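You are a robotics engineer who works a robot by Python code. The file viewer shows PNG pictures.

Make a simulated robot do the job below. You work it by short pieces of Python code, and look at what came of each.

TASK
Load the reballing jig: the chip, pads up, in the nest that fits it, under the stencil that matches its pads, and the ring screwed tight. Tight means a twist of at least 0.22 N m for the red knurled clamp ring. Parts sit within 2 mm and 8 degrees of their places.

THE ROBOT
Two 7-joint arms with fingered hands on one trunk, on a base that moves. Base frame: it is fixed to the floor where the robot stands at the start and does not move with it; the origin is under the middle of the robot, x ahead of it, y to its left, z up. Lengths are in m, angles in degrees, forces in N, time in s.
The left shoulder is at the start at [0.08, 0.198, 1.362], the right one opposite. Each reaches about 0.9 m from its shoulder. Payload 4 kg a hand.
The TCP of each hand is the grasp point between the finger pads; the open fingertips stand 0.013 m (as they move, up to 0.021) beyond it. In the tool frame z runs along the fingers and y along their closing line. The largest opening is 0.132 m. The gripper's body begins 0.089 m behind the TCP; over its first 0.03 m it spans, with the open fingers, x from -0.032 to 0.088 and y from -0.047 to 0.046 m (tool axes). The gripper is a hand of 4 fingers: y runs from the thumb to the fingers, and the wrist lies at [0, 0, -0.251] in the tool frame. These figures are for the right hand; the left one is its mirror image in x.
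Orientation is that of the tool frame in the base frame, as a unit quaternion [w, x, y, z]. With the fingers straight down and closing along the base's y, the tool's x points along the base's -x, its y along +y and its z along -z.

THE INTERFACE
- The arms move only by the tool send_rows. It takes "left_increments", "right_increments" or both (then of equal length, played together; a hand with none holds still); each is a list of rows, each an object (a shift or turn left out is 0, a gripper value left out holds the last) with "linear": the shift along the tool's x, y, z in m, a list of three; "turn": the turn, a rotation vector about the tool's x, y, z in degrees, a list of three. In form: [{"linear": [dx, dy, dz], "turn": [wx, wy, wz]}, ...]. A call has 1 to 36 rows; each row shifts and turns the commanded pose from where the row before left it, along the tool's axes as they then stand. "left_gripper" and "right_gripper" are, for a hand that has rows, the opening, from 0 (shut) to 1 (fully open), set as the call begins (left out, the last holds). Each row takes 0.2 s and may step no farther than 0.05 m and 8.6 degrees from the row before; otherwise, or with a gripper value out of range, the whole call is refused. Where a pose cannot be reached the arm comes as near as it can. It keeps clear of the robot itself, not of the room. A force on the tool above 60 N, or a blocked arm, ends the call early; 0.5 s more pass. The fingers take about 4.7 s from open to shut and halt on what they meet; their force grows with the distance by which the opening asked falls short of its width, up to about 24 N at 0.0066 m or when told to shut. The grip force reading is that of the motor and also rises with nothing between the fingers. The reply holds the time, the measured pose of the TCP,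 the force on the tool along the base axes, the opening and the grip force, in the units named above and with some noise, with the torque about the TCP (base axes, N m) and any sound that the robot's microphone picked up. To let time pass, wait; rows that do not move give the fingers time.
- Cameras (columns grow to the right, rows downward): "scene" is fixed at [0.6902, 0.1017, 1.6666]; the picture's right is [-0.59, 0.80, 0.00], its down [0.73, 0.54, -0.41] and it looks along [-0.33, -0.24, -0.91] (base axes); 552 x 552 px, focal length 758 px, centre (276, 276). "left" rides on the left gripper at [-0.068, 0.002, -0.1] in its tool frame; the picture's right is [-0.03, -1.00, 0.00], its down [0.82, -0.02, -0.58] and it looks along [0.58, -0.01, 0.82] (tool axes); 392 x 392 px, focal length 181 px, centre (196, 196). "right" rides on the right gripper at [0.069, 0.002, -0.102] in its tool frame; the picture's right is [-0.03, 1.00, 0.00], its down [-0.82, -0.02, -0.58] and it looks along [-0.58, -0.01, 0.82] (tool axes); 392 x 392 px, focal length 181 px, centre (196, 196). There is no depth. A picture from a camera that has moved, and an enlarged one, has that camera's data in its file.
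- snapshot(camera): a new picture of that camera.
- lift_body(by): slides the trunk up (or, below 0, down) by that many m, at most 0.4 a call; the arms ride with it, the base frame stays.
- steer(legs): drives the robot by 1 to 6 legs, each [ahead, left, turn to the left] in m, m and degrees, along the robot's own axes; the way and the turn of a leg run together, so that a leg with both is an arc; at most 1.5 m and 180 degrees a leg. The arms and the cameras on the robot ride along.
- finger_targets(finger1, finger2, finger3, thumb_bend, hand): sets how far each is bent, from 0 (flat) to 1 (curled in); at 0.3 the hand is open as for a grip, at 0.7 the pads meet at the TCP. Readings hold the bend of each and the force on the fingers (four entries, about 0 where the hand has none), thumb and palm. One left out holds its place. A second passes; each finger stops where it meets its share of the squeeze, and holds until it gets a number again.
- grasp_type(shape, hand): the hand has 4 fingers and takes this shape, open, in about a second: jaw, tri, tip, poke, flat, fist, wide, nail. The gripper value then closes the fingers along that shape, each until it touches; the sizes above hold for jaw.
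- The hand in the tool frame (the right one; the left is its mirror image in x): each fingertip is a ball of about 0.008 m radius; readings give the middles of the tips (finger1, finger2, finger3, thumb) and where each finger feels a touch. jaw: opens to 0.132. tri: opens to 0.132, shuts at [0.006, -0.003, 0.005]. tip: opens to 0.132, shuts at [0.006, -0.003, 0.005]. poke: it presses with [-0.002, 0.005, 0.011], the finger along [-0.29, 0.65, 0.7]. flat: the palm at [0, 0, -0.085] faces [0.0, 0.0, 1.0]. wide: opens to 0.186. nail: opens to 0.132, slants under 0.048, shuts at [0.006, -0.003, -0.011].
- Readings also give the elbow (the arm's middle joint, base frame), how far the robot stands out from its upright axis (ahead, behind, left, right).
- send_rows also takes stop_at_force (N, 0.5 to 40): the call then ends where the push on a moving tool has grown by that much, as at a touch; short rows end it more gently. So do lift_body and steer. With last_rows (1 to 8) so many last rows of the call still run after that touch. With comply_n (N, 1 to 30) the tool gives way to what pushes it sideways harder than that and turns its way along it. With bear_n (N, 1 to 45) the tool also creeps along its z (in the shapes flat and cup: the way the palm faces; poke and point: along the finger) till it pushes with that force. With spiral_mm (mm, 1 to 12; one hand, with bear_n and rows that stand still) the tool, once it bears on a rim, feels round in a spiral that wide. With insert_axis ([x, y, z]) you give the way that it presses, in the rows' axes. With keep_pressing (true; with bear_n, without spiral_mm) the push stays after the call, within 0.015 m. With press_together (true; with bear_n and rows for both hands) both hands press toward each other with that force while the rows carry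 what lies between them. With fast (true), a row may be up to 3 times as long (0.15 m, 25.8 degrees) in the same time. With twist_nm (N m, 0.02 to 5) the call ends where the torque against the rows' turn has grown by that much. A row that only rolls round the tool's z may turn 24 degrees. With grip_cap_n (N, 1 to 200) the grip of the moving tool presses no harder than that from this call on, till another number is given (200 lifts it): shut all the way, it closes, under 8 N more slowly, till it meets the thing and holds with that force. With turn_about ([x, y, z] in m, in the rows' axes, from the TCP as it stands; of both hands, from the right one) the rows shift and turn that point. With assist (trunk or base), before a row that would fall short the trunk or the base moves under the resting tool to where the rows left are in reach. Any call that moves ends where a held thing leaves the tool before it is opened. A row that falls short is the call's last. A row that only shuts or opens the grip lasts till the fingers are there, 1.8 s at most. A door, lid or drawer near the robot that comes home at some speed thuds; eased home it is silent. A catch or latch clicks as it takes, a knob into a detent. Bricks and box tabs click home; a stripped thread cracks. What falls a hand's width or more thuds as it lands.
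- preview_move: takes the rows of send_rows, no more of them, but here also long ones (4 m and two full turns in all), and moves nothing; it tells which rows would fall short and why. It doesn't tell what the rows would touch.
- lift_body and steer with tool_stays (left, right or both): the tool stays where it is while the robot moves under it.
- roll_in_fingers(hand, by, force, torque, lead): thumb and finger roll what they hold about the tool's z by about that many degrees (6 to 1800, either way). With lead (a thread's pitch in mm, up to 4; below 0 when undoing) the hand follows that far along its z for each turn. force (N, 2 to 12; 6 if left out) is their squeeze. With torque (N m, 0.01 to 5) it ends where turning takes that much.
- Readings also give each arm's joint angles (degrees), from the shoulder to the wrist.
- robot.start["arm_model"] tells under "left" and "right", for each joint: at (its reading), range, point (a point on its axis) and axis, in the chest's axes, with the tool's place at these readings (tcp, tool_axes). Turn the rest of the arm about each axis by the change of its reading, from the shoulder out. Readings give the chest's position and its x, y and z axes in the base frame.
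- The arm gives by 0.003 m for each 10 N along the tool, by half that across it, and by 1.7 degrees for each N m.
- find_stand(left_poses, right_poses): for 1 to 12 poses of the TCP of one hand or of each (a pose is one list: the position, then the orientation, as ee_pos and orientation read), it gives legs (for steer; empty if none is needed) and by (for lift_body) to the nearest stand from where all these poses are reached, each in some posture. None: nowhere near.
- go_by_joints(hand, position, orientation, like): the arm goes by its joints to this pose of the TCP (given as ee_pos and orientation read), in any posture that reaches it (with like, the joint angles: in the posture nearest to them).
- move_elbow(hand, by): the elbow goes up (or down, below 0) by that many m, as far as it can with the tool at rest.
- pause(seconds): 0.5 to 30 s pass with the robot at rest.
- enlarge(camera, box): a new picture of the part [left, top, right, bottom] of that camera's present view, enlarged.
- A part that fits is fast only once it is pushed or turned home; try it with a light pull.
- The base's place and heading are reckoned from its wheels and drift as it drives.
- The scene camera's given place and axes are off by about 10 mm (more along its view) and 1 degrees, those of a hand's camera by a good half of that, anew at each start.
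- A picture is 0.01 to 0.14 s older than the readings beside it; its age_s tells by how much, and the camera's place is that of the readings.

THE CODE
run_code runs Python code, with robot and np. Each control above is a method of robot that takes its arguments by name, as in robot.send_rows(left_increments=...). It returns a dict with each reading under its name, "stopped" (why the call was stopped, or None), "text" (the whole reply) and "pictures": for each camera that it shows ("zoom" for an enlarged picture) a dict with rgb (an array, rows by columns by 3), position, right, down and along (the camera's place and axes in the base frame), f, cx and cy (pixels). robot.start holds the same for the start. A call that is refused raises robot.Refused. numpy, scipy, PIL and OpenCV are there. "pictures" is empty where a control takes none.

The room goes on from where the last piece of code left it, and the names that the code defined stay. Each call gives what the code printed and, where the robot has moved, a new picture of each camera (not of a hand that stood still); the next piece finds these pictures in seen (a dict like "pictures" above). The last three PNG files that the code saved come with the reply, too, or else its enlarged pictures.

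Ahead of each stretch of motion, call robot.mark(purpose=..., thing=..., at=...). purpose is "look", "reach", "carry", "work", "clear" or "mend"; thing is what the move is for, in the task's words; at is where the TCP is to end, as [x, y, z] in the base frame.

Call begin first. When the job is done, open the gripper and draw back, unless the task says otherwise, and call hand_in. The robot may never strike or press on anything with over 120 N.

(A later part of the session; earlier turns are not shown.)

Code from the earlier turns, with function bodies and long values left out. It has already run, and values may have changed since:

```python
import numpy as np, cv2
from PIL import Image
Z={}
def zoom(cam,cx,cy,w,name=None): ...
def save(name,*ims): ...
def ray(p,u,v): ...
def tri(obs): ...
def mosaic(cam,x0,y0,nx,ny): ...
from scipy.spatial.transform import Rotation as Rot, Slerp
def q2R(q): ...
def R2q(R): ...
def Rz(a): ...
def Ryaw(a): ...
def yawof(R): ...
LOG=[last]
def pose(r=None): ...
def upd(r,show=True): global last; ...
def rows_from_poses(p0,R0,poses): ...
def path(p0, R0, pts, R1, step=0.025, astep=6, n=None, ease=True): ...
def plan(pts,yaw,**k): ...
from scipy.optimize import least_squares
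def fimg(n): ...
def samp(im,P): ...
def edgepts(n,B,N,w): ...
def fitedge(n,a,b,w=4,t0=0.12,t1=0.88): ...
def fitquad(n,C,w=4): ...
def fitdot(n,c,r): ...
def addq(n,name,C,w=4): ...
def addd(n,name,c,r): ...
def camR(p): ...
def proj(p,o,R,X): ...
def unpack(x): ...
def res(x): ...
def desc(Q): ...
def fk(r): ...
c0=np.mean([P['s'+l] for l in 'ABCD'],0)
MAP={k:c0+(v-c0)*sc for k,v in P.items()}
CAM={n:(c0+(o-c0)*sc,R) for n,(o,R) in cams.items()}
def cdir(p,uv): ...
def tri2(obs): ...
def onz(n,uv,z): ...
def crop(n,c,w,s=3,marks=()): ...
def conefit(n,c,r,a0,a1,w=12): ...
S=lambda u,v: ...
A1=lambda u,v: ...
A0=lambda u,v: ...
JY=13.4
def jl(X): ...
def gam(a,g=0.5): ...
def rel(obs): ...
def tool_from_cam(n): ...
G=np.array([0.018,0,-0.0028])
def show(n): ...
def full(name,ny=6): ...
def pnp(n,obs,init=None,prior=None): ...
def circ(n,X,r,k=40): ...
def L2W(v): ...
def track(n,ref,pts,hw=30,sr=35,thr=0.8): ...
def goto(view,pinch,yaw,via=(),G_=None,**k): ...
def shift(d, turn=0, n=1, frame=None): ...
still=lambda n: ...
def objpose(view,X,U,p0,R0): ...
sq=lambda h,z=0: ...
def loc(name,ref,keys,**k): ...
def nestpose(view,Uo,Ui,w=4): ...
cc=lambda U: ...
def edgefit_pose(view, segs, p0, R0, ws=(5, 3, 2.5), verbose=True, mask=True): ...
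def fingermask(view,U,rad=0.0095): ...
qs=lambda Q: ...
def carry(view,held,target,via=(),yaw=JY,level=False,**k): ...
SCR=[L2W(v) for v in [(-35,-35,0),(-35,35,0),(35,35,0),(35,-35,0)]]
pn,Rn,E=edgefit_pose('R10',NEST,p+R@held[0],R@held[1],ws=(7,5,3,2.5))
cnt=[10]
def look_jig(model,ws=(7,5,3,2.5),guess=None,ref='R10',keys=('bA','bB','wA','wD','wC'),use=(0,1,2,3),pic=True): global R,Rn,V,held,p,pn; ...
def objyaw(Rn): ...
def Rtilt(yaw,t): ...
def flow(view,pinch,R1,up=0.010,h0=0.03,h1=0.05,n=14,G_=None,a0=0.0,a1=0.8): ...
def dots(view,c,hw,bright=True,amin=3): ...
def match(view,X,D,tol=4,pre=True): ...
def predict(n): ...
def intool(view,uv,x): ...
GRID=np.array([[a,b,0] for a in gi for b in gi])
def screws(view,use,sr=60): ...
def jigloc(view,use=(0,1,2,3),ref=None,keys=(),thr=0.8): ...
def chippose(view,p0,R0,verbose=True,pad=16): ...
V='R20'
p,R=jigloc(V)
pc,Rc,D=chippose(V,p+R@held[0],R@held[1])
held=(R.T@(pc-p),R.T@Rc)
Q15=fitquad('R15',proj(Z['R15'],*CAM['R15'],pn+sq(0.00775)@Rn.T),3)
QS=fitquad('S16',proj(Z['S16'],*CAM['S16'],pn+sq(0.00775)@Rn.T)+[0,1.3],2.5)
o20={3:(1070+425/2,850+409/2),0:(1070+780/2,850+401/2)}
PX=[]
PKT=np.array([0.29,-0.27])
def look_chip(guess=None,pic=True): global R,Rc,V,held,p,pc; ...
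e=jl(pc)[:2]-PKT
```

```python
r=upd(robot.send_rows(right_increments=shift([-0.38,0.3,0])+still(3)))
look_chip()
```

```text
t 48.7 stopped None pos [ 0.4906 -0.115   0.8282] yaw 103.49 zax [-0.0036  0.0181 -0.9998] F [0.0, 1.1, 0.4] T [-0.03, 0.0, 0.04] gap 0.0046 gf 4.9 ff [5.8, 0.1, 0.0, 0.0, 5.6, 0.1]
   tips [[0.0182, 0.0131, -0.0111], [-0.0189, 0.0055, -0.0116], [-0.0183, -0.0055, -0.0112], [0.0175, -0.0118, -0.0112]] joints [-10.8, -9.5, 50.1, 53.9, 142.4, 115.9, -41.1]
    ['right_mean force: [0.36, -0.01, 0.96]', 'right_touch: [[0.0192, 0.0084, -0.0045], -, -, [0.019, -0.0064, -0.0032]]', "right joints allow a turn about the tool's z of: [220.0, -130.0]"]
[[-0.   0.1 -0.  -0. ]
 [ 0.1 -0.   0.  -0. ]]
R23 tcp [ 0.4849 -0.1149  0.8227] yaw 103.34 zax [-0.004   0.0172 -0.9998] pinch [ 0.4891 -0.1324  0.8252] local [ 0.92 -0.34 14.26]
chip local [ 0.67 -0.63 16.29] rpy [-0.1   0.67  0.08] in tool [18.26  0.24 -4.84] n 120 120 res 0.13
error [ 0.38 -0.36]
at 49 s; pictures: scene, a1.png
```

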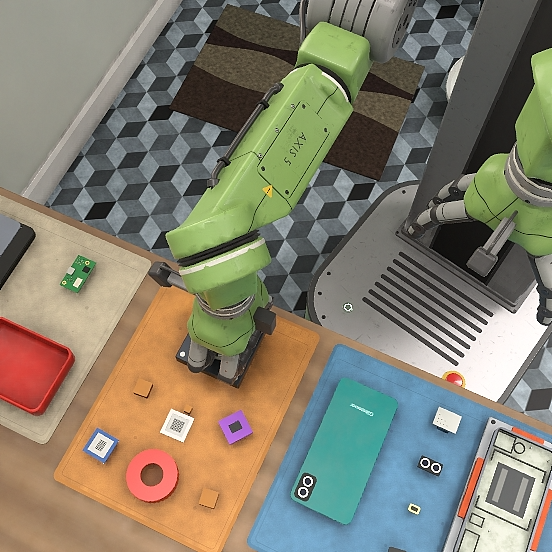

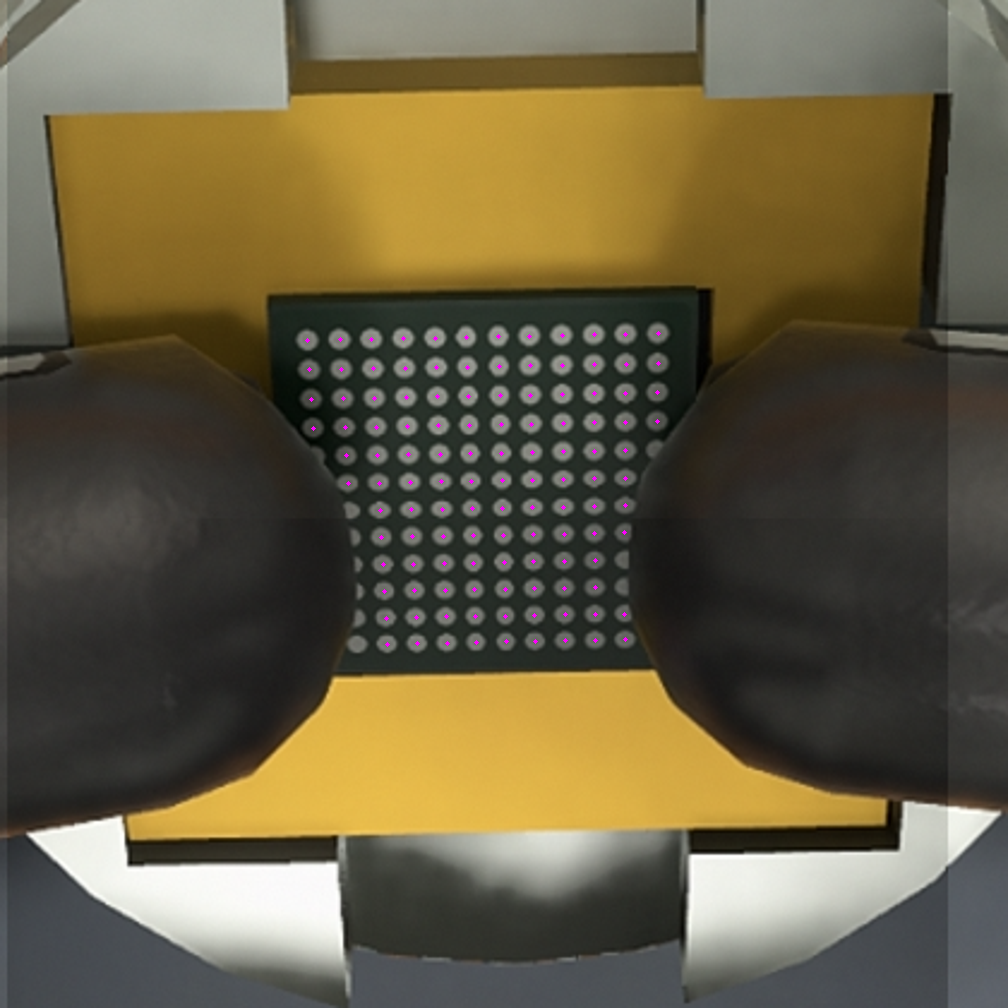

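```python
r=upd(robot.send_rows(right_increments=shift([-0.28,0.25,0])+still(3)))
look_chip()
```

```text
t 49.6 stopped None pos [ 0.4884 -0.1149  0.83  ] yaw 103.49 zax [-0.0036  0.0181 -0.9998] F [0.2, 0.5, -0.9] T [0.01, -0.01, 0.02] gap 0.0046 gf 5.7 ff [5.2, 0.0, 0.1, 0.0, 5.2, 0.1]
   tips [[0.0182, 0.0131, -0.0111], [-0.0189, 0.0055, -0.0116], [-0.0183, -0.0055, -0.0112], [0.0175, -0.0118, -0.0112]] joints [-10.9, -9.7, 50.3, 54.1, 142.4, 116.0, -41.1]
    ['right_mean force: [0.03, -0.04, -0.46]', 'right_touch: [[0.0197, 0.0072, -0.004], -, -, [0.0196, -0.0069, -0.0035]]', "right joints allow a turn about the tool's z of: [220.0, -130.0]"]
[[-0.1  0.2  0.  -0.1]
 [ 0.1 -0.1  0.  -0.1]]
R24 tcp [ 0.4843 -0.1146  0.8231] yaw 103.35 zax [-0.0044  0.0178 -0.9998] pinch [ 0.4885 -0.1321  0.8255] local [ 0.42  0.06 14.57]
chip local [ 0.18 -0.23 16.59] rpy [-0.05  0.67  0.08] in tool [18.25  0.24 -4.82] n 120 120 res 0.13
error [-0.11  0.04]
at 50 s; pictures: scene, a1.png
```

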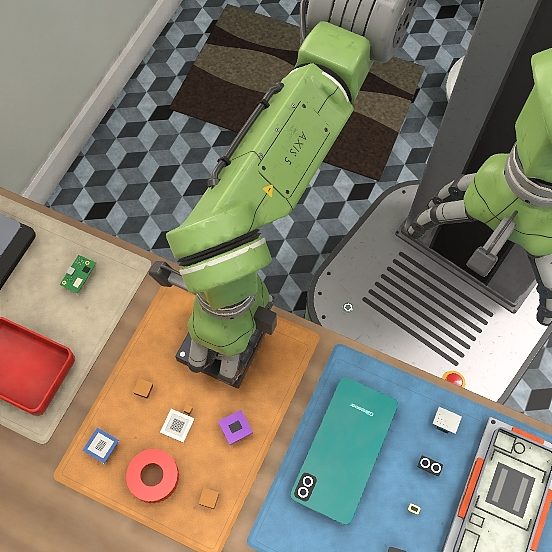

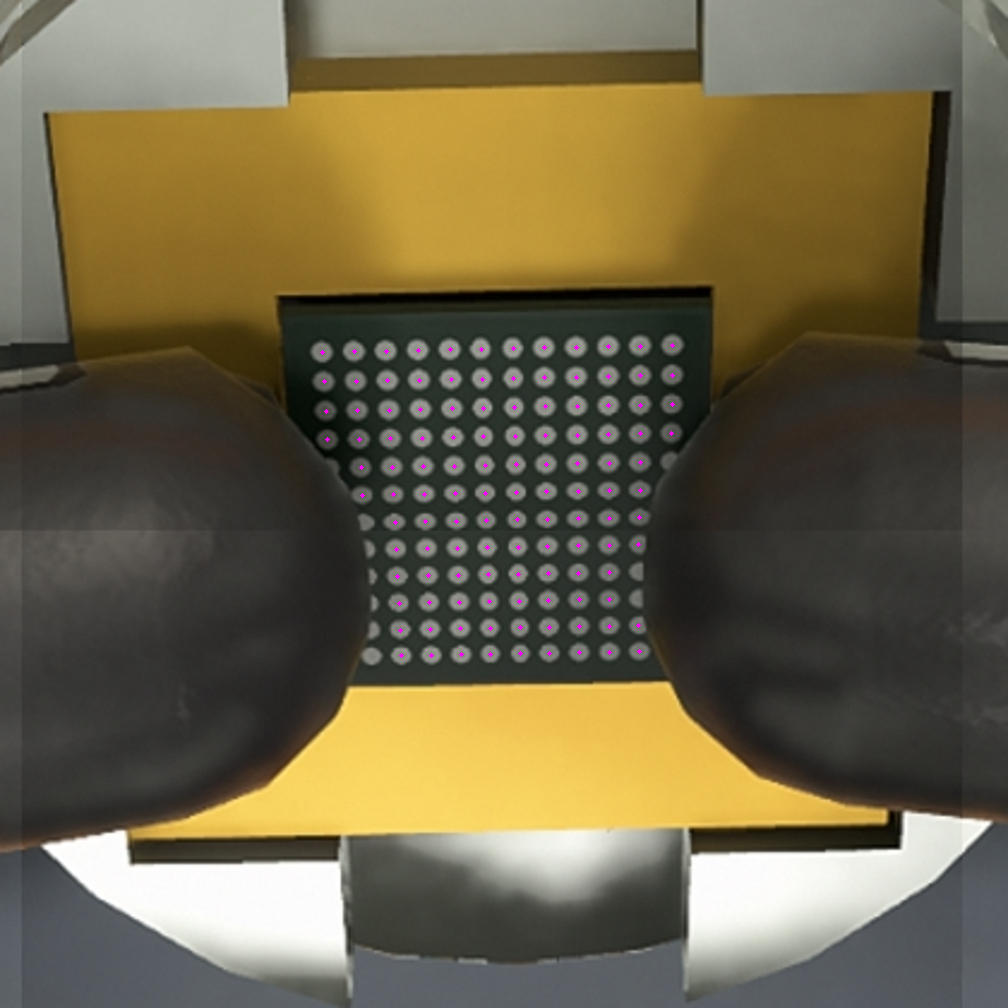

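```python
r=upd(robot.send_rows(right_increments=shift([0,0,-1.1],n=2)+still(2)))
look_chip()
```

```text
t 50.5 stopped None pos [ 0.4881 -0.1138  0.8298] yaw 103.49 zax [-0.0036  0.0181 -0.9998] F [-0.2, 0.2, 1.6] T [-0.03, 0.01, -0.02] gap 0.0046 gf 5.7 ff [6.1, 0.1, 0.1, 0.1, 6.0, 0.1]
   tips [[0.0182, 0.0131, -0.0111], [-0.0189, 0.0055, -0.0116], [-0.0183, -0.0055, -0.0112], [0.0175, -0.0118, -0.0112]] joints [-10.9, -9.4, 50.1, 53.9, 142.5, 115.9, -41.0]
    ['right_mean force: [0.45, 0.13, 0.69]', 'right_touch: [[0.0189, 0.0081, -0.0042], -, -, [0.0193, -0.0064, -0.0027]]', "right joints allow a turn about the tool's z of: [220.0, -130.0]"]
[[-0.1  0.1 -0.  -0. ]
 [ 0.1 -0.1 -0.  -0.1]]
R25 tcp [ 0.4844 -0.1142  0.8227] yaw 103.35 zax [-0.0033  0.0172 -0.9998] pinch [ 0.4885 -0.1318  0.8251] local [ 0.52  0.4  14.19]
chip local [ 0.25  0.1  16.24] rpy [-0.12  0.69  0.09] in tool [18.26  0.26 -4.86] n 120 120 res 0.13
error [-0.04  0.37]
at 51 s; pictures: scene, a1.png
```

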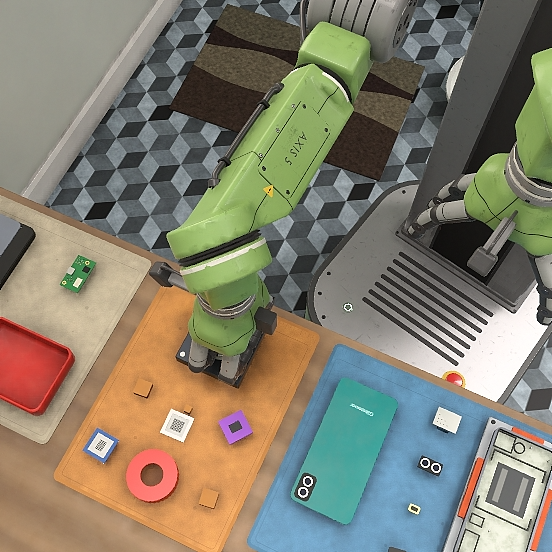

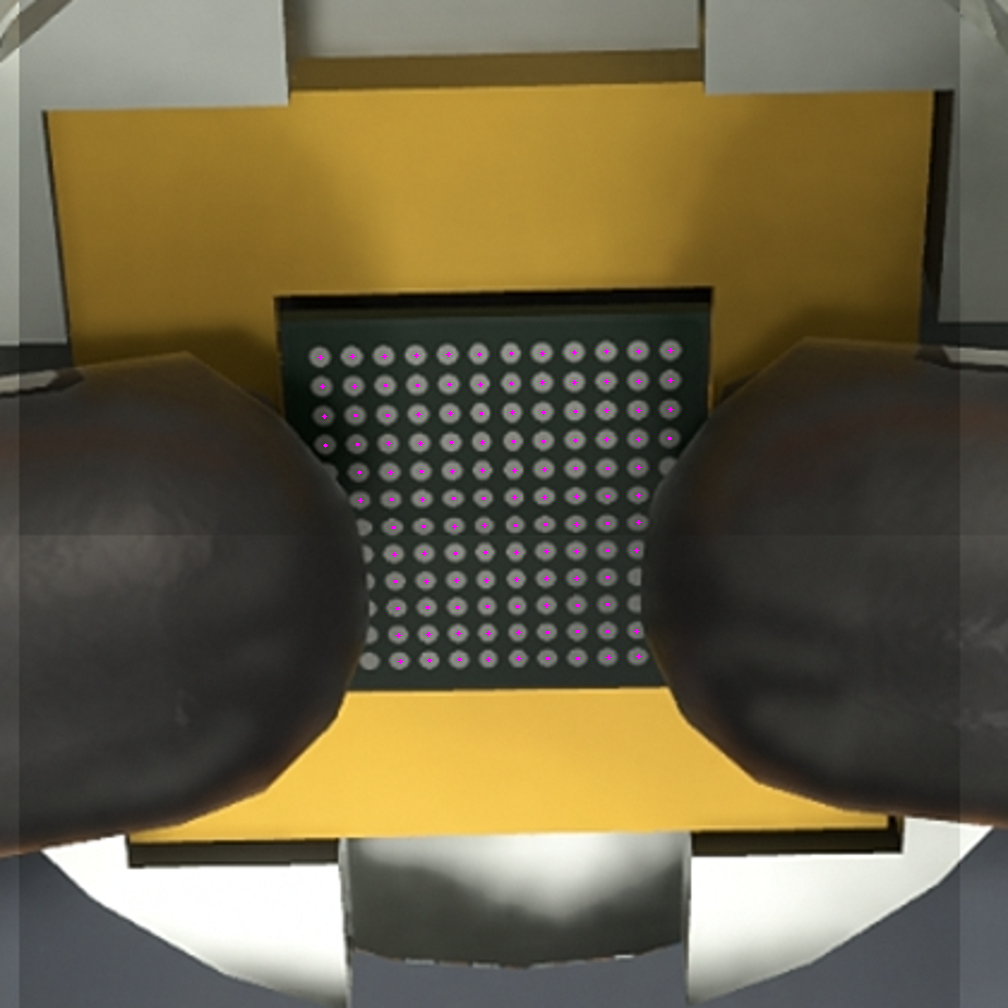

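```python
r=upd(robot.send_rows(right_increments=shift([0,-0.45,-0.15])+still(3)))
look_chip()
```

```text
t 51.4 stopped None pos [ 0.4881 -0.1142  0.8297] yaw 103.49 zax [-0.0023  0.0197 -0.9998] F [0.2, 0.0, 1.7] T [-0.04, -0.01, 0.0] gap 0.0046 gf 5.2 ff [6.5, 0.1, 0.0, 0.0, 6.4, 0.0]
   tips [[0.0182, 0.0131, -0.0111], [-0.0189, 0.0055, -0.0116], [-0.0183, -0.0055, -0.0112], [0.0175, -0.0118, -0.0112]] joints [-10.9, -9.5, 50.1, 53.9, 142.4, 115.9, -41.0]
    ['right_mean force: [-0.32, 0.45, 1.83]', 'right_touch: [[0.0183, 0.0088, -0.004], -, -, [0.018, -0.0073, -0.0026]]', "right joints allow a turn about the tool's z of: [220.0, -130.0]"]
[[-0.   0.1 -0.  -0. ]
 [ 0.1 -0.  -0.  -0. ]]
R26 tcp [ 0.4849 -0.1145  0.8226] yaw 103.35 zax [-0.0037  0.0171 -0.9998] pinch [ 0.4891 -0.1321  0.8251] local [ 1.02 -0.05 14.15]
chip local [ 0.78 -0.35 16.22] rpy [-0.09  0.74  0.09] in tool [18.26  0.24 -4.87] n 120 120 res 0.13
error [ 0.49 -0.08]
at 51 s; pictures: scene, a1.png
```

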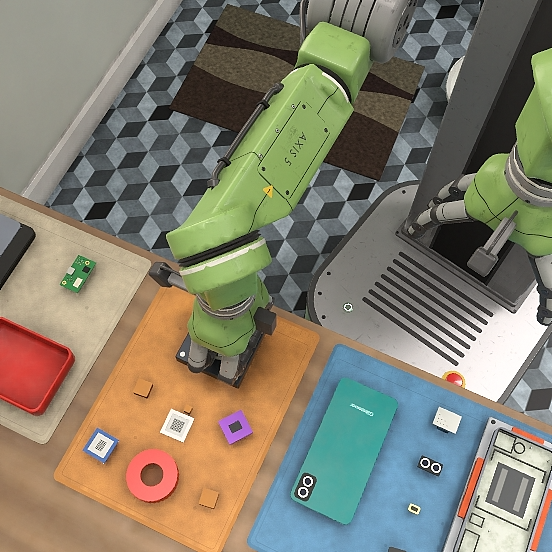

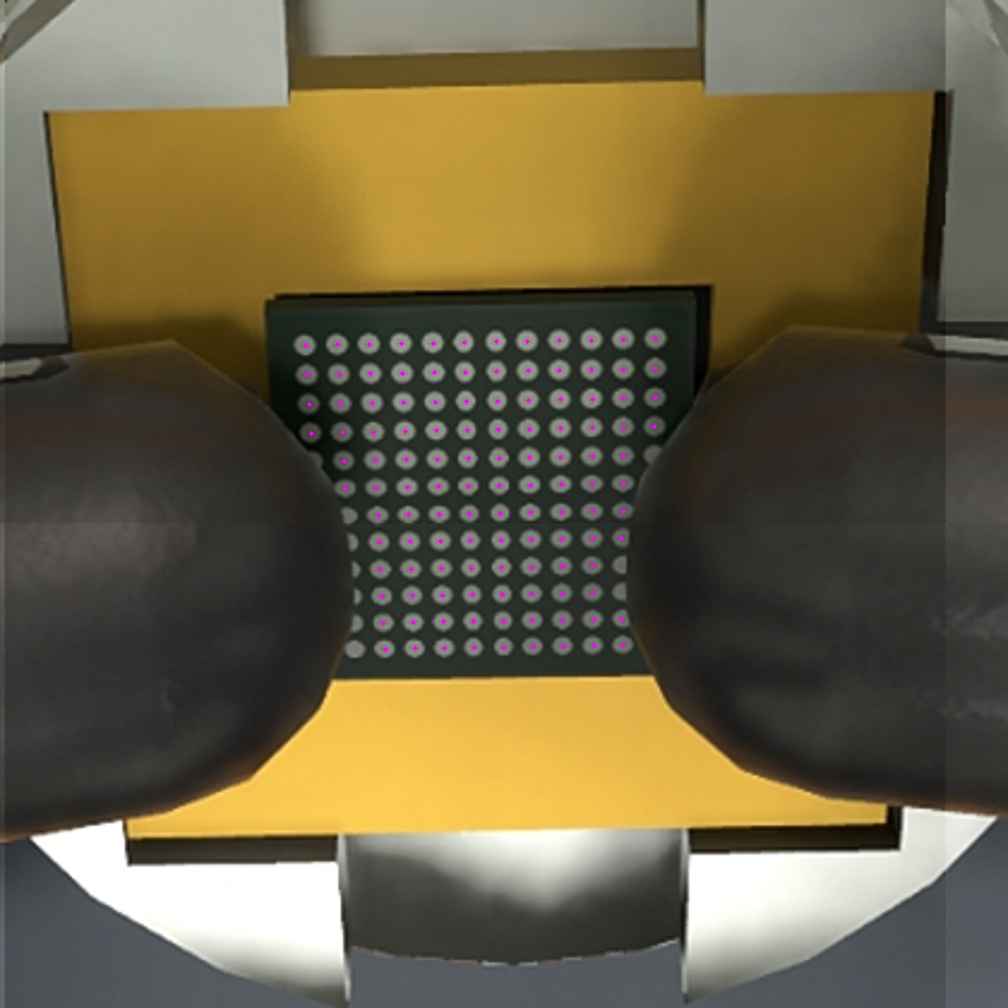

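```python
r=upd(robot.send_rows(right_increments=still(3),right_gripper=0.0125/0.132))
look_chip(guess=(L2W([0.6,-0.3,15.6]),Rz(JY)))
```

```text
t 53.0 stopped None pos [ 0.4896 -0.1141  0.8298] yaw 103.49 zax [-0.0023  0.0197 -0.9998] F [0.3, 0.0, 2.1] T [-0.07, -0.01, 0.01] gap 0.0126 gf 0.1 ff [0.7, 0.1, 0.1, 0.1, 1.6, 0.0]
   tips [[0.018, 0.0169, -0.0104], [-0.0176, 0.0099, -0.0112], [-0.0173, -0.0098, -0.0106], [0.0182, -0.0167, -0.0111]] joints [-10.8, -9.5, 50.1, 53.9, 142.4, 115.8, -41.1]
    ['right_mean force: [-0.15, 0.09, 1.66]', 'right_touch: [[0.0227, 0.0131, -0.0036], -, -, [0.0225, -0.0122, -0.0031]]', "right joints allow a turn about the tool's z of: [220.0, -130.0]"]
[[-0.1  0.2 -0.1 -0. ]
 [ 0.1 -0.1 -0.  -0.1]]
R27 tcp [ 0.4849 -0.1152  0.8224] yaw 103.33 zax [-0.0026  0.0164 -0.9999] pinch [ 0.489  -0.1328  0.8249] local [ 0.79 -0.71 13.97]
chip local [ 0.37 -0.46 15.07] rpy [-0.05 -0.04 -0.12] in tool [17.73  0.42 -3.89] n 144 144 res 0.12
error [ 0.08 -0.19]
at 53 s; pictures: scene, right, a1.png
```

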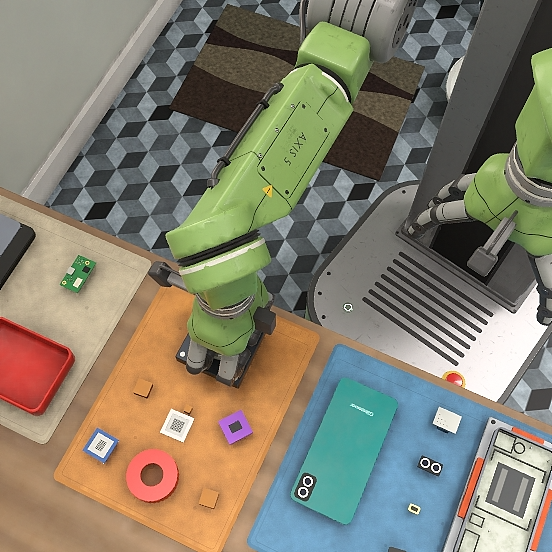

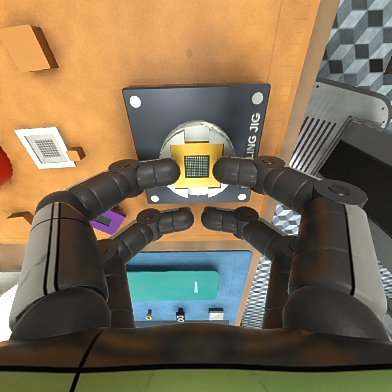

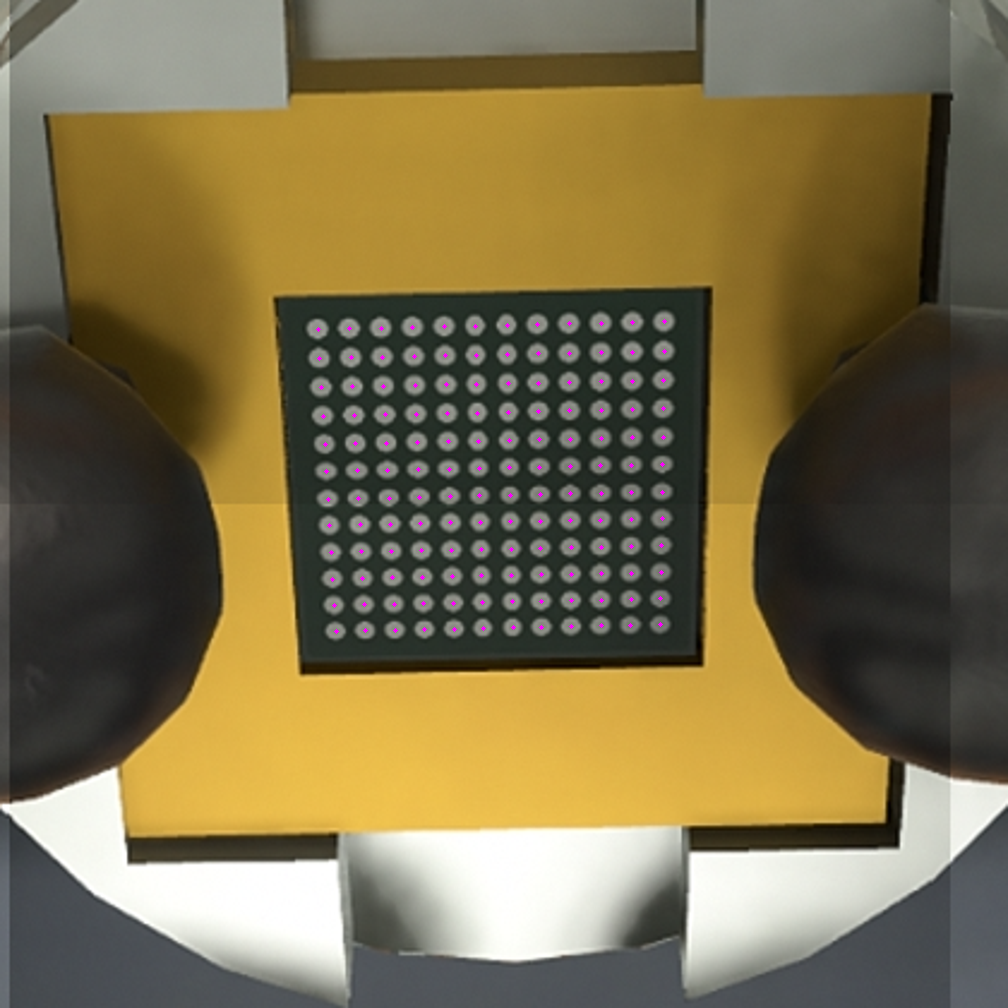

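```python
def redmask(a):
    a=a.astype(float);return (a[...,0]>1.9*a[...,1])&(a[...,0]>1.9*a[...,2])&(a[...,1]<1.35*a[...,2])
ang=np.linspace(0,2*np.pi,90,endpoint=False);CI=np.c_[np.cos(ang),np.sin(ang),0*ang]
def circ_edges(view,c,rad,w):
    U=proj(Z[view],*CAM[view],c+rad*CI);T=np.roll(U,-1,0)-np.roll(U,1,0);T/=np.linalg.norm(T,axis=1,keepdims=True)
    return edgepts(view,U,np.c_[-T[:,1],T[:,0]],w)
X,e=tri2([('S0',552,1229),('R0',491,679),('R1',805,1118)]);print(jl(X),e)
rc=X;ri=0.0135
for it,w in enumerate((8,4,3)):
    EE={v:circ_edges(v,rc,ri,w) for v in('S0','R0','R1','R10','R15')}
    f=lambda x:np.concatenate([np.linalg.norm(onz(v,E,x[2])[:,:2]-x[:2],axis=1)-x[3] for v,E in EE.items()])*1000
    s=least_squares(f,np.r_[rc,ri],x_scale=1e-3,loss='cauchy',f_scale=0.15);rc=s.x[:3];ri=s.x[3]
print('ring top',jl(rc),rc,ri)
E=circ_edges('S0',rc,0.0295,8);print(np.percentile(np.linalg.norm(onz('S0',E,rc[2])-rc,axis=1),[10,50,90]))
PED=jl(onz('S17',np.array([(317,430),(374,453),(349,511),(291,486)])*1.5,c0[2]-0.0057));print(PED)
Wc=np.mean([MAP['w'+l] for l in 'ABCD'],0)
RW=Rtilt(195.65,4)
ps,rows=flow(V,Wc+[0,0,0.008],RW,up=0.010,h0=0.02,h1=0.06,n=15)
for x,Rr in ps: print(jl(x+Rr@G),jl(x+Rr@(G*[-1,1,1])),round(yawof(Rr)))
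print(robot.preview_move(right_increments=rows)['text'])
u=proj(Z['R15'],*CAM['R15'],rc);save('a1.png',crop('R15',u-[0,30],400,2.2,EE['R15']),crop('R20',proj(Z['R20'],*CAM['R20'],Wc),440,2))
```

```text
[174.96   0.14   0.46] [0.08 0.22 0.19]
ring top [174.95   0.02   1.19] [ 0.6583 -0.0917  0.8121] 0.012880676441441837
[0.0284 0.0284 0.0286]
[[ 81.06 -69.38  -5.7 ]
 [ 80.12 -50.7   -5.7 ]
 [ 98.66 -48.91  -5.7 ]
 [ 99.24 -67.99  -5.7 ]]
[ 0.79 -0.71 17.47] [ 0.83 35.28 18.07] 103
[ 0.79 -0.71 23.97] [ 0.83 35.28 24.57] 103
[ 4.04 -0.91 27.96] [ 0.19 34.87 28.66] 110
[10.49 -1.52 32.05] [ 2.28 33.52 32.88] 117
[19.33 -2.32 35.41] [ 6.53 31.31 36.39] 124
[29.8  -3.11 37.9 ] [12.37 28.36 39.05] 132
[41.34 -3.79 39.44] [19.47 24.77 40.79] 141
[53.44 -4.3  39.9 ] [27.54 20.66 41.45] 149
[65.64 -4.6  39.12] [36.3  16.18 40.86] 158
[77.43 -4.7  36.88] [45.35 11.53 38.82] 167
[88.22 -4.58 33.  ] [54.18  6.93 35.11] 175
[97.36 -4.2  27.39] [62.09  2.67 29.66] -178
[104.18  -3.5   20.37] [68.35 -1.01 22.77] -171
[108.42  -2.5   12.73] [72.54 -3.91 15.24] -164
[110.62  -3.     5.55] [74.73 -4.41  8.06] -164
[111.47  -3.2   -0.44] [75.58 -4.61  2.07] -164
[111.63  -3.24  -4.76] [75.75 -4.65 -2.24] -164
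every row is in reach
right fingertips at the last pose, as now bent (base frame): [[0.607, -0.125, 0.82], [0.57, -0.128, 0.823], [0.565, -0.109, 0.823], [0.597, -0.093, 0.82]]
at 53 s; pictures: scene, a1.png
```

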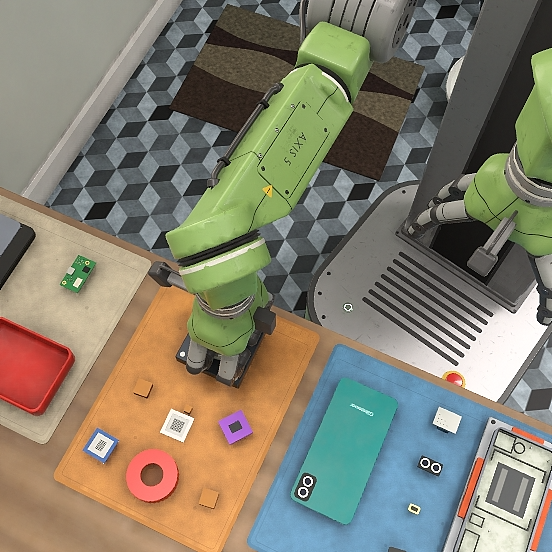

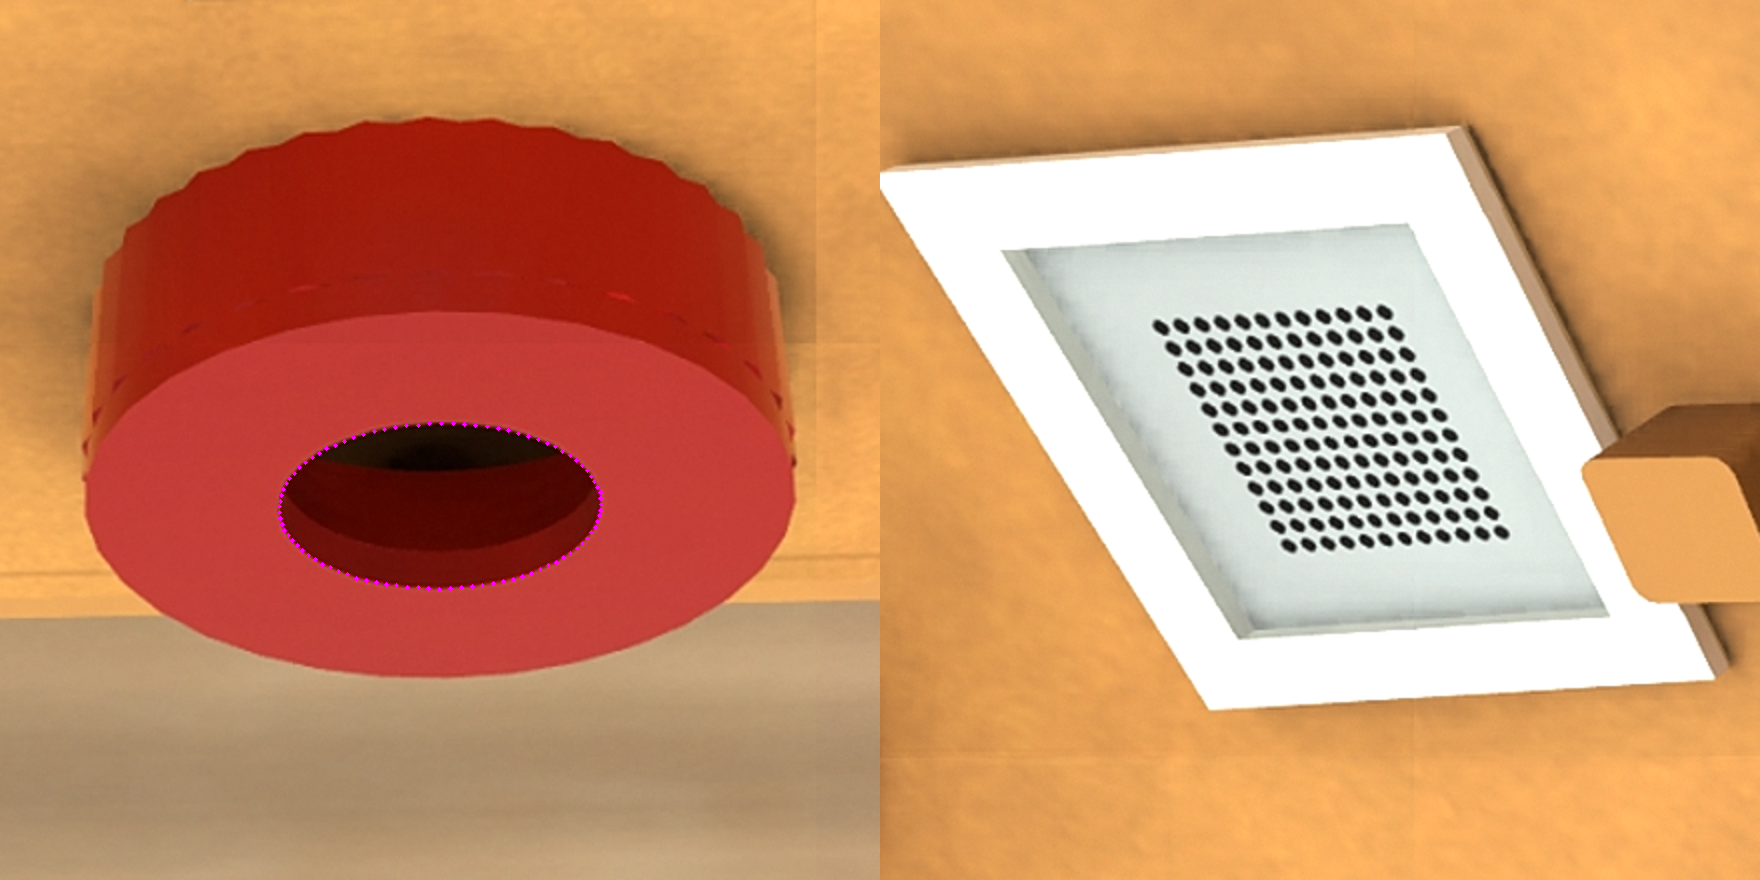

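```python
robot.mark(purpose='clear',thing='chip',at=[0.489,-0.114,0.84])
r=upd(robot.send_rows(right_increments=rows[:1]),False)
robot.mark(purpose='reach',thing='white stencil',at=[0.584,-0.114,0.80])
r=upd(robot.send_rows(right_increments=rows[1:]+still(2),right_gripper=0.028/0.132))
cnt[0]+=1;V='R%d'%cnt[0];full(V);CAM[V]=predict(V);show(V)
Image.fromarray(Z[V]['rgb'][0:2200,270:2470]).resize((1100,1100)).save('a1.png')
```

```text
t 57.4 stopped None pos [ 0.5843 -0.1148  0.8101] yaw -164.35 zax [-0.0705 -0.0157 -0.9974] F [0.3, -0.4, 0.2] T [-0.02, -0.02, -0.03] gap 0.0266 gf 0.3 ff [0.1, 0.0, 0.0, 0.0, 0.1, 0.0]
   tips [[0.0177, 0.0218, -0.0104], [-0.018, 0.0227, -0.0102], [-0.0186, -0.0213, -0.011], [0.0178, -0.0214, -0.0111]] joints [-9.5, 25.5, 32.3, 21.9, 148.5, 101.0, -127.3]
    ['right_mean force: [-0.3, -0.13, -0.37]', "right joints allow a turn about the tool's z of: [300.0, -50.0]"]
R28 tcp [ 0.5781 -0.1125  0.8041] yaw -164.34 zax [-0.0746 -0.0171 -0.9971] pinch [ 0.5955 -0.1077  0.8055] local [110.23  -0.93  -5.48]
at 57 s; pictures: scene, right, a1.png
```

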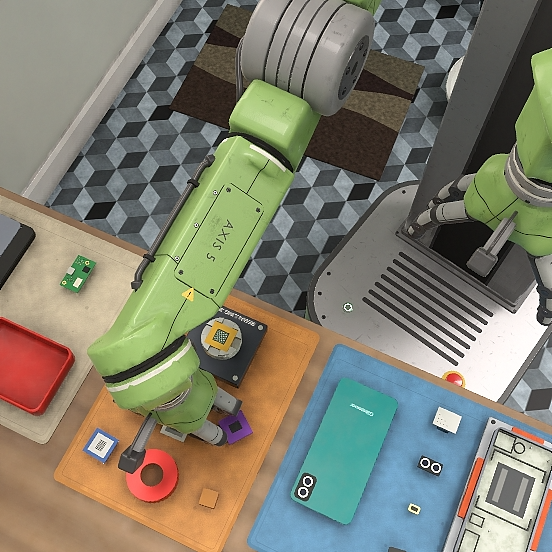

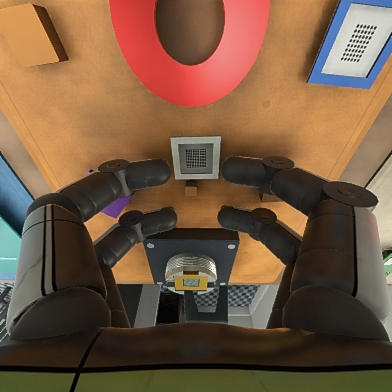

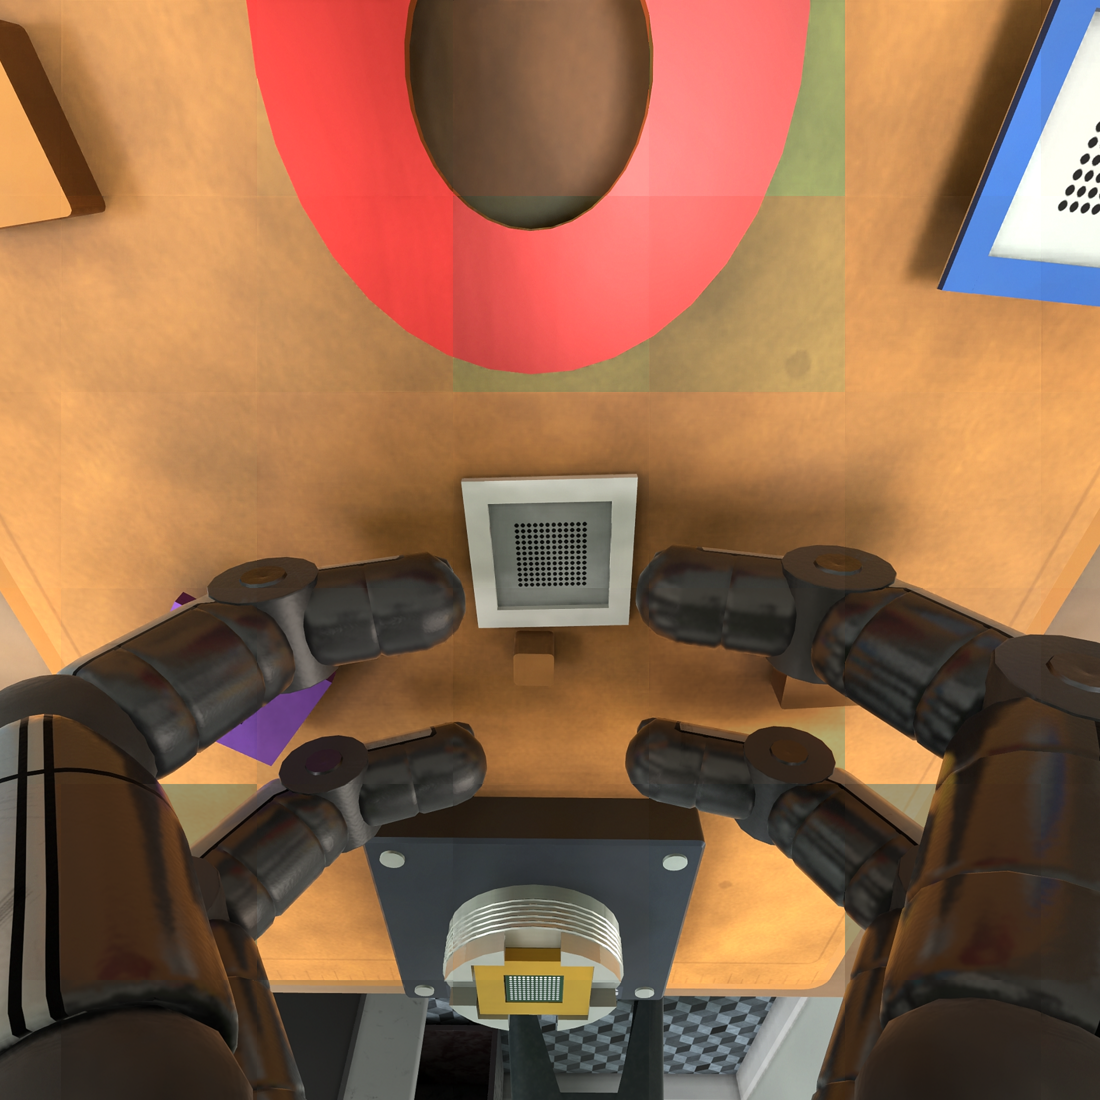

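```python
c2=lambda U:np.array(U,float)*2+[270,0]
Q=fitquad(V,c2([(629.5,624.5),(478,628),(461.5,481),(638,477)]),4)
ob=[('w'+l,q) for l,q in zip('ABCD',Q)]+[('bB',c2((944,290)))]
pnp(V,ob+[(SCR[2],c2((392,859))),(SCR[3],c2((675,863)))],CAM[V])
print(pnp(V,ob+screws(V,(0,1,2,3),12),CAM[V]).T);p,R=show(V)
def gridpose(view,p0,R0,dark=True,pad=14,name='stencil'):
    Uq=proj(Z[view],*CAM[view],p0+sq(0.0075)@R0.T);x0,y0=(Uq.min(0)-pad).astype(int);x1,y1=(Uq.max(0)+pad).astype(int)
    a=Z[view]['rgb'][y0:y1,x0:x1].astype(np.float32).mean(2)
    if dark: a=255-a
    g=cv2.GaussianBlur(cv2.resize(a,None,fx=4,fy=4,interpolation=cv2.INTER_CUBIC),(0,0),2)
    th=cv2.morphologyEx(g,cv2.MORPH_TOPHAT,cv2.getStructuringElement(cv2.MORPH_ELLIPSE,(51,51)));lm=cv2.dilate(th,np.ones((41,41)))
    n,lb,s2,c_=cv2.connectedComponentsWithStats(((th>0.55*lm)&(lm>30)).astype(np.uint8));A=s2[1:,4];md=np.median(A[A>200]);kk=(A>0.7*md)&(A<1.4*md)&(A>0.65*s2[1:,2]*s2[1:,3])
    D=(c_[1:][kk]+0.5)/4+[x0,y0]; D=D[~fingermask(view,D,0.008)]
    U=proj(Z[view],*CAM[view],p0+GRID@R0.T)
    tl=lambda Q:(Q[(Q[:,0]+Q[:,1]).argmin()]+Q[(-Q[:,0]+Q[:,1]).argmin()])/2
    sh=tl(D)-tl(U); p_,R_=p0,R0
    for it in range(4):
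        U=proj(Z[view],*CAM[view],p_+GRID@R_.T)+(sh if it==0 else 0)
        d=np.linalg.norm(U[:,None]-D[None],axis=-1);j=d.argmin(1);ok=d.min(1)<(4.5 if it<3 else 2)
        if it==0: ok&=U[:,1]<U[:,1].min()+55
        f=lambda x:(proj(Z[view],*CAM[view],p_+x[:3]+GRID[ok]@(Rot.from_rotvec(x[3:]).as_matrix()@R_).T)-D[j][ok]).ravel()
        s=least_squares(f,np.zeros(6),x_scale=1e-3,loss='soft_l1',f_scale=0.3);p_=p_+s.x[:3];R_=Rot.from_rotvec(s.x[3:]).as_matrix()@R_
    pt,Rt=tool_from_cam(view)
    print(name,'local',jl(p_),'rpy',Rot.from_matrix(Rz(-JY)@R_).as_euler('xyz',degrees=True).round(2),'in tool',(Rt.T@(p_-pt)*1000).round(2),'n',len(D),ok.sum(),'res %.2f'%np.std(s.fun))
    return p_,R_,D
pw,Rw,D=gridpose(V,Wc-[0,0,0.0015],Rz(15.65));print(jl(Wc))
u=proj(Z[V],*CAM[V],L2W([24,0,6]))
save('a1.png',crop(V,u,160,6,proj(Z[V],*CAM[V],np.array([L2W([24,0,z]) for z in range(0,13)]))),crop(V,proj(Z[V],*CAM[V],pw),400,2.4,D))
```

```text
[[ 1.  -0.4 -0.9  1.3 -0.6 -0.   0.2  0.   0.2]
 [ 0.6 -0.3 -0.9 -0.5  0.4 -0.4 -0.5  0.9  0.8]]
R28 tcp [ 0.5794 -0.1146  0.8031] yaw -164.36 zax [-0.0752 -0.0174 -0.997 ] pinch [ 0.5969 -0.1097  0.8045] local [111.06  -3.24  -6.42]
stencil local [111.4   -3.21 -14.54] rpy [0.03 0.15 2.35] in tool [18.97  0.01  5.28] n 144 144 res 0.12
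[111.63  -3.24 -12.76]
at 57 s; pictures: a1.png
```

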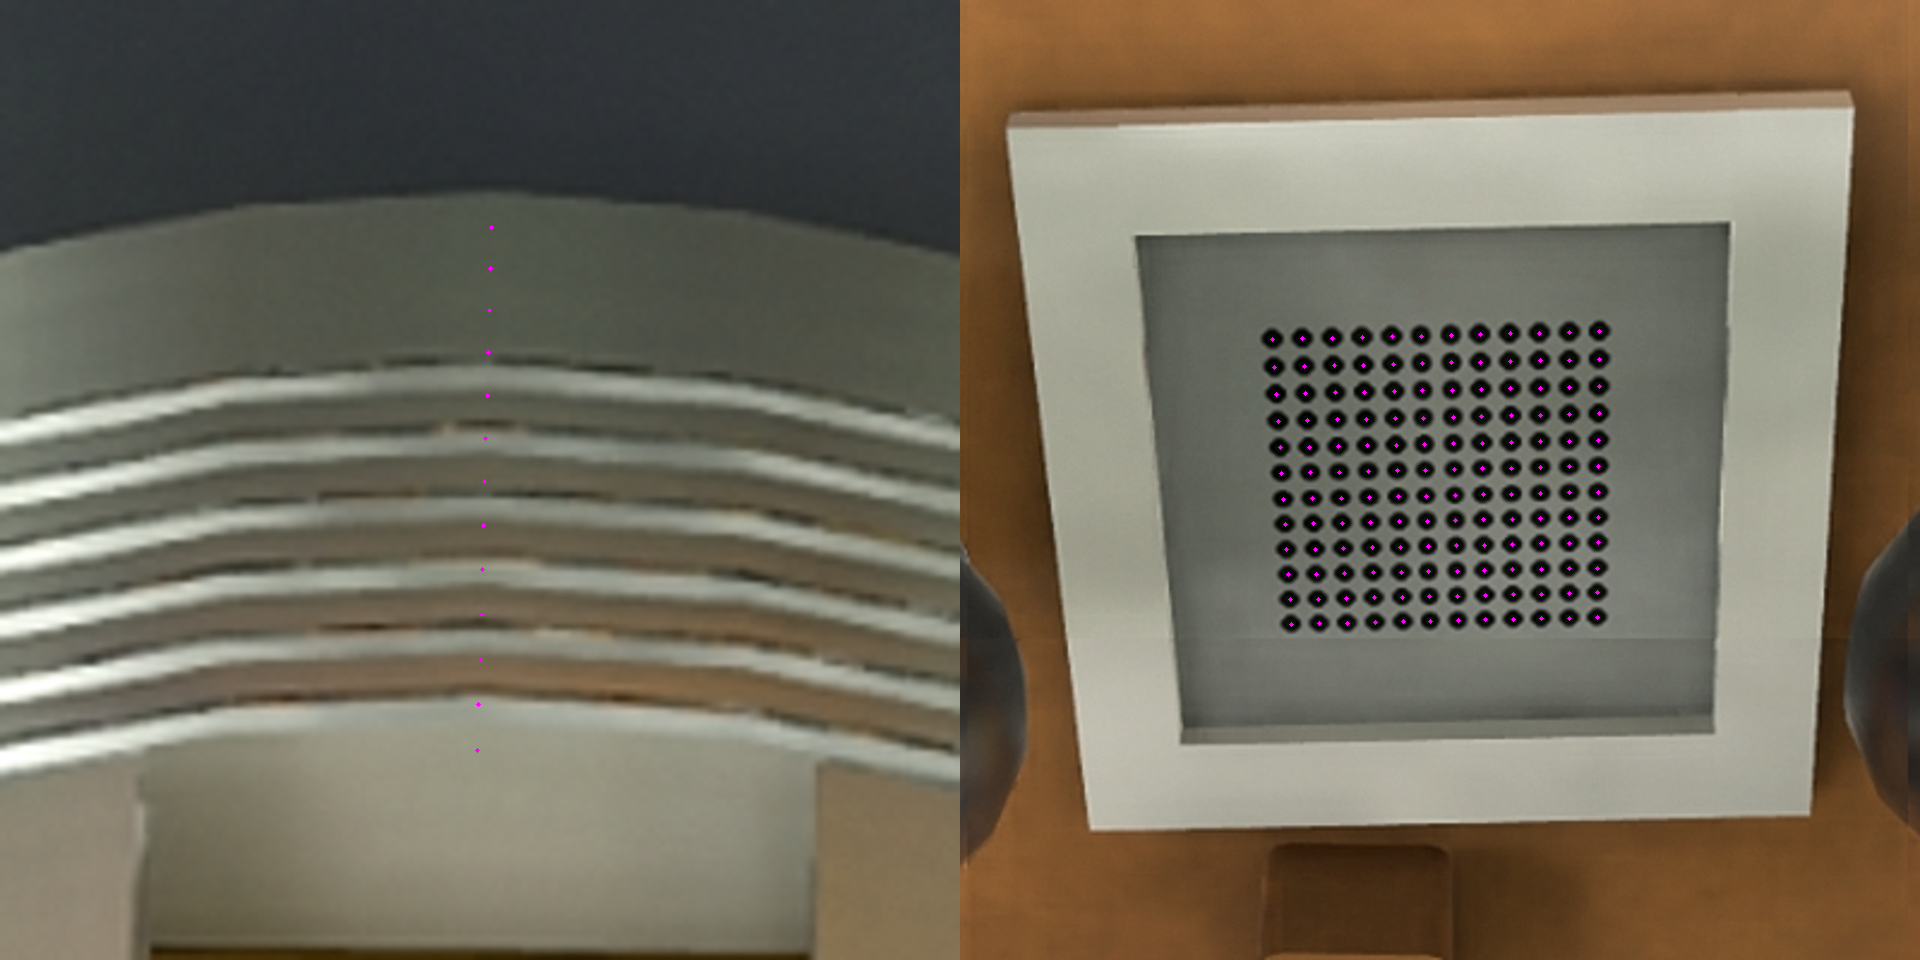

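```python
r=upd(robot.send_rows(right_increments=shift([0.4,0,-7.2],n=3),stop_at_force=3))
r=upd(robot.send_rows(right_increments=shift([0,0,-0.8])+still(3),bear_n=3))
ff=r['right_finger forces']
if ff[1]<0.4 and ff[2]<0.4 and ff[0]>0.4 and ff[4]>0.4:
    r=upd(robot.send_rows(right_increments=still(6),right_gripper=0,grip_cap_n=5,bear_n=3))
cnt[0]+=1;V='R%d'%cnt[0];full(V);CAM[V]=predict(V)
WK=['bB','bA',L2W([65.24,57.41,-3.65]),MAP['cubetop'],L2W([0.3,-0.3,15.2])]
CAM[V]=(CAM['R28'][0]+[0,0,-0.009],CAM['R28'][1])
p,R=jigloc(V,(2,3),'R28',WK)
save('a1.png',crop(V,(1370,1250),800,1.3))
pw,Rw,D=gridpose(V,pw,Rw)
```

```text
t 58.4 stopped None pos [ 0.5838 -0.1138  0.8048] yaw -164.35 zax [-0.0702 -0.0177 -0.9974] F [-0.1, 0.0, 0.2] T [0.0, 0.02, 0.0] gap 0.0266 gf 0.0 ff [0.0, 0.0, 0.1, 0.1, 0.1, 0.0]
   tips [[0.0177, 0.0218, -0.0104], [-0.018, 0.0227, -0.0102], [-0.0186, -0.0213, -0.011], [0.0178, -0.0214, -0.0111]] joints [-9.6, 26.7, 30.2, 21.6, 149.3, 99.3, -126.5]
    ["right joints allow a turn about the tool's z of: [300.0, -50.0]"]
t 59.4 stopped None pos [ 0.5838 -0.1138  0.8007] yaw -164.35 zax [-0.0685 -0.0155 -0.9975] F [0.4, 0.6, 3.0] T [0.02, -0.08, -0.01] gap 0.0266 gf 0.2 ff [2.3, 0.0, 0.1, 0.0, 0.7, 0.0]
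   tips [[0.0182, 0.0225, -0.0107], [-0.018, 0.0227, -0.0102], [-0.0186, -0.0213, -0.011], [0.0178, -0.0214, -0.0111]] joints [-9.5, 26.9, 29.5, 21.6, 149.6, 98.6, -126.2]
    ['right_mean force: [0.07, -0.12, 1.87]', 'right_touch: [[0.0228, 0.0176, -0.0033], -, -, [0.0231, -0.0173, -0.0034]]', "right joints allow a turn about the tool's z of: [300.0, -50.0]"]
t 62.0 stopped None pos [ 0.5842 -0.1141  0.8006] yaw -164.35 zax [-0.0705 -0.0157 -0.9974] F [-0.5, -1.0, 2.3] T [0.01, -0.06, -0.01] gap 0.0117 gf 4.9 ff [5.8, 0.1, 0.0, 0.0, 6.6, 0.0]
   tips [[0.0181, 0.0219, -0.011], [-0.0184, 0.0064, -0.0115], [-0.0178, -0.0058, -0.0102], [0.0186, -0.018, -0.0109]] joints [-9.5, 27.1, 29.5, 21.5, 149.6, 98.7, -126.3]
    ['right_mean force: [-0.8, 0.38, 3.77]', 'right_touch: [[0.0189, 0.0162, -0.0031], -, -, [0.0188, -0.0141, -0.0036]]', "right joints allow a turn about the tool's z of: [300.0, -50.0]"]
[[-0.5 -0.7  0.  16.8]
 [-0.5  0.1  0.1  0.3]]
R29 tcp [ 0.5796 -0.1139  0.7942] yaw -164.17 zax [-0.0677 -0.016  -0.9976] pinch [ 0.597  -0.109   0.7958] local [111.38  -2.55 -15.19]
stencil local [111.5   -3.84 -14.1 ] rpy [-0.02 -0.09  2.55] in tool [17.99  1.29 -3.9 ] n 144 144 res 0.12
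at 62 s; pictures: scene, right, a1.png
```

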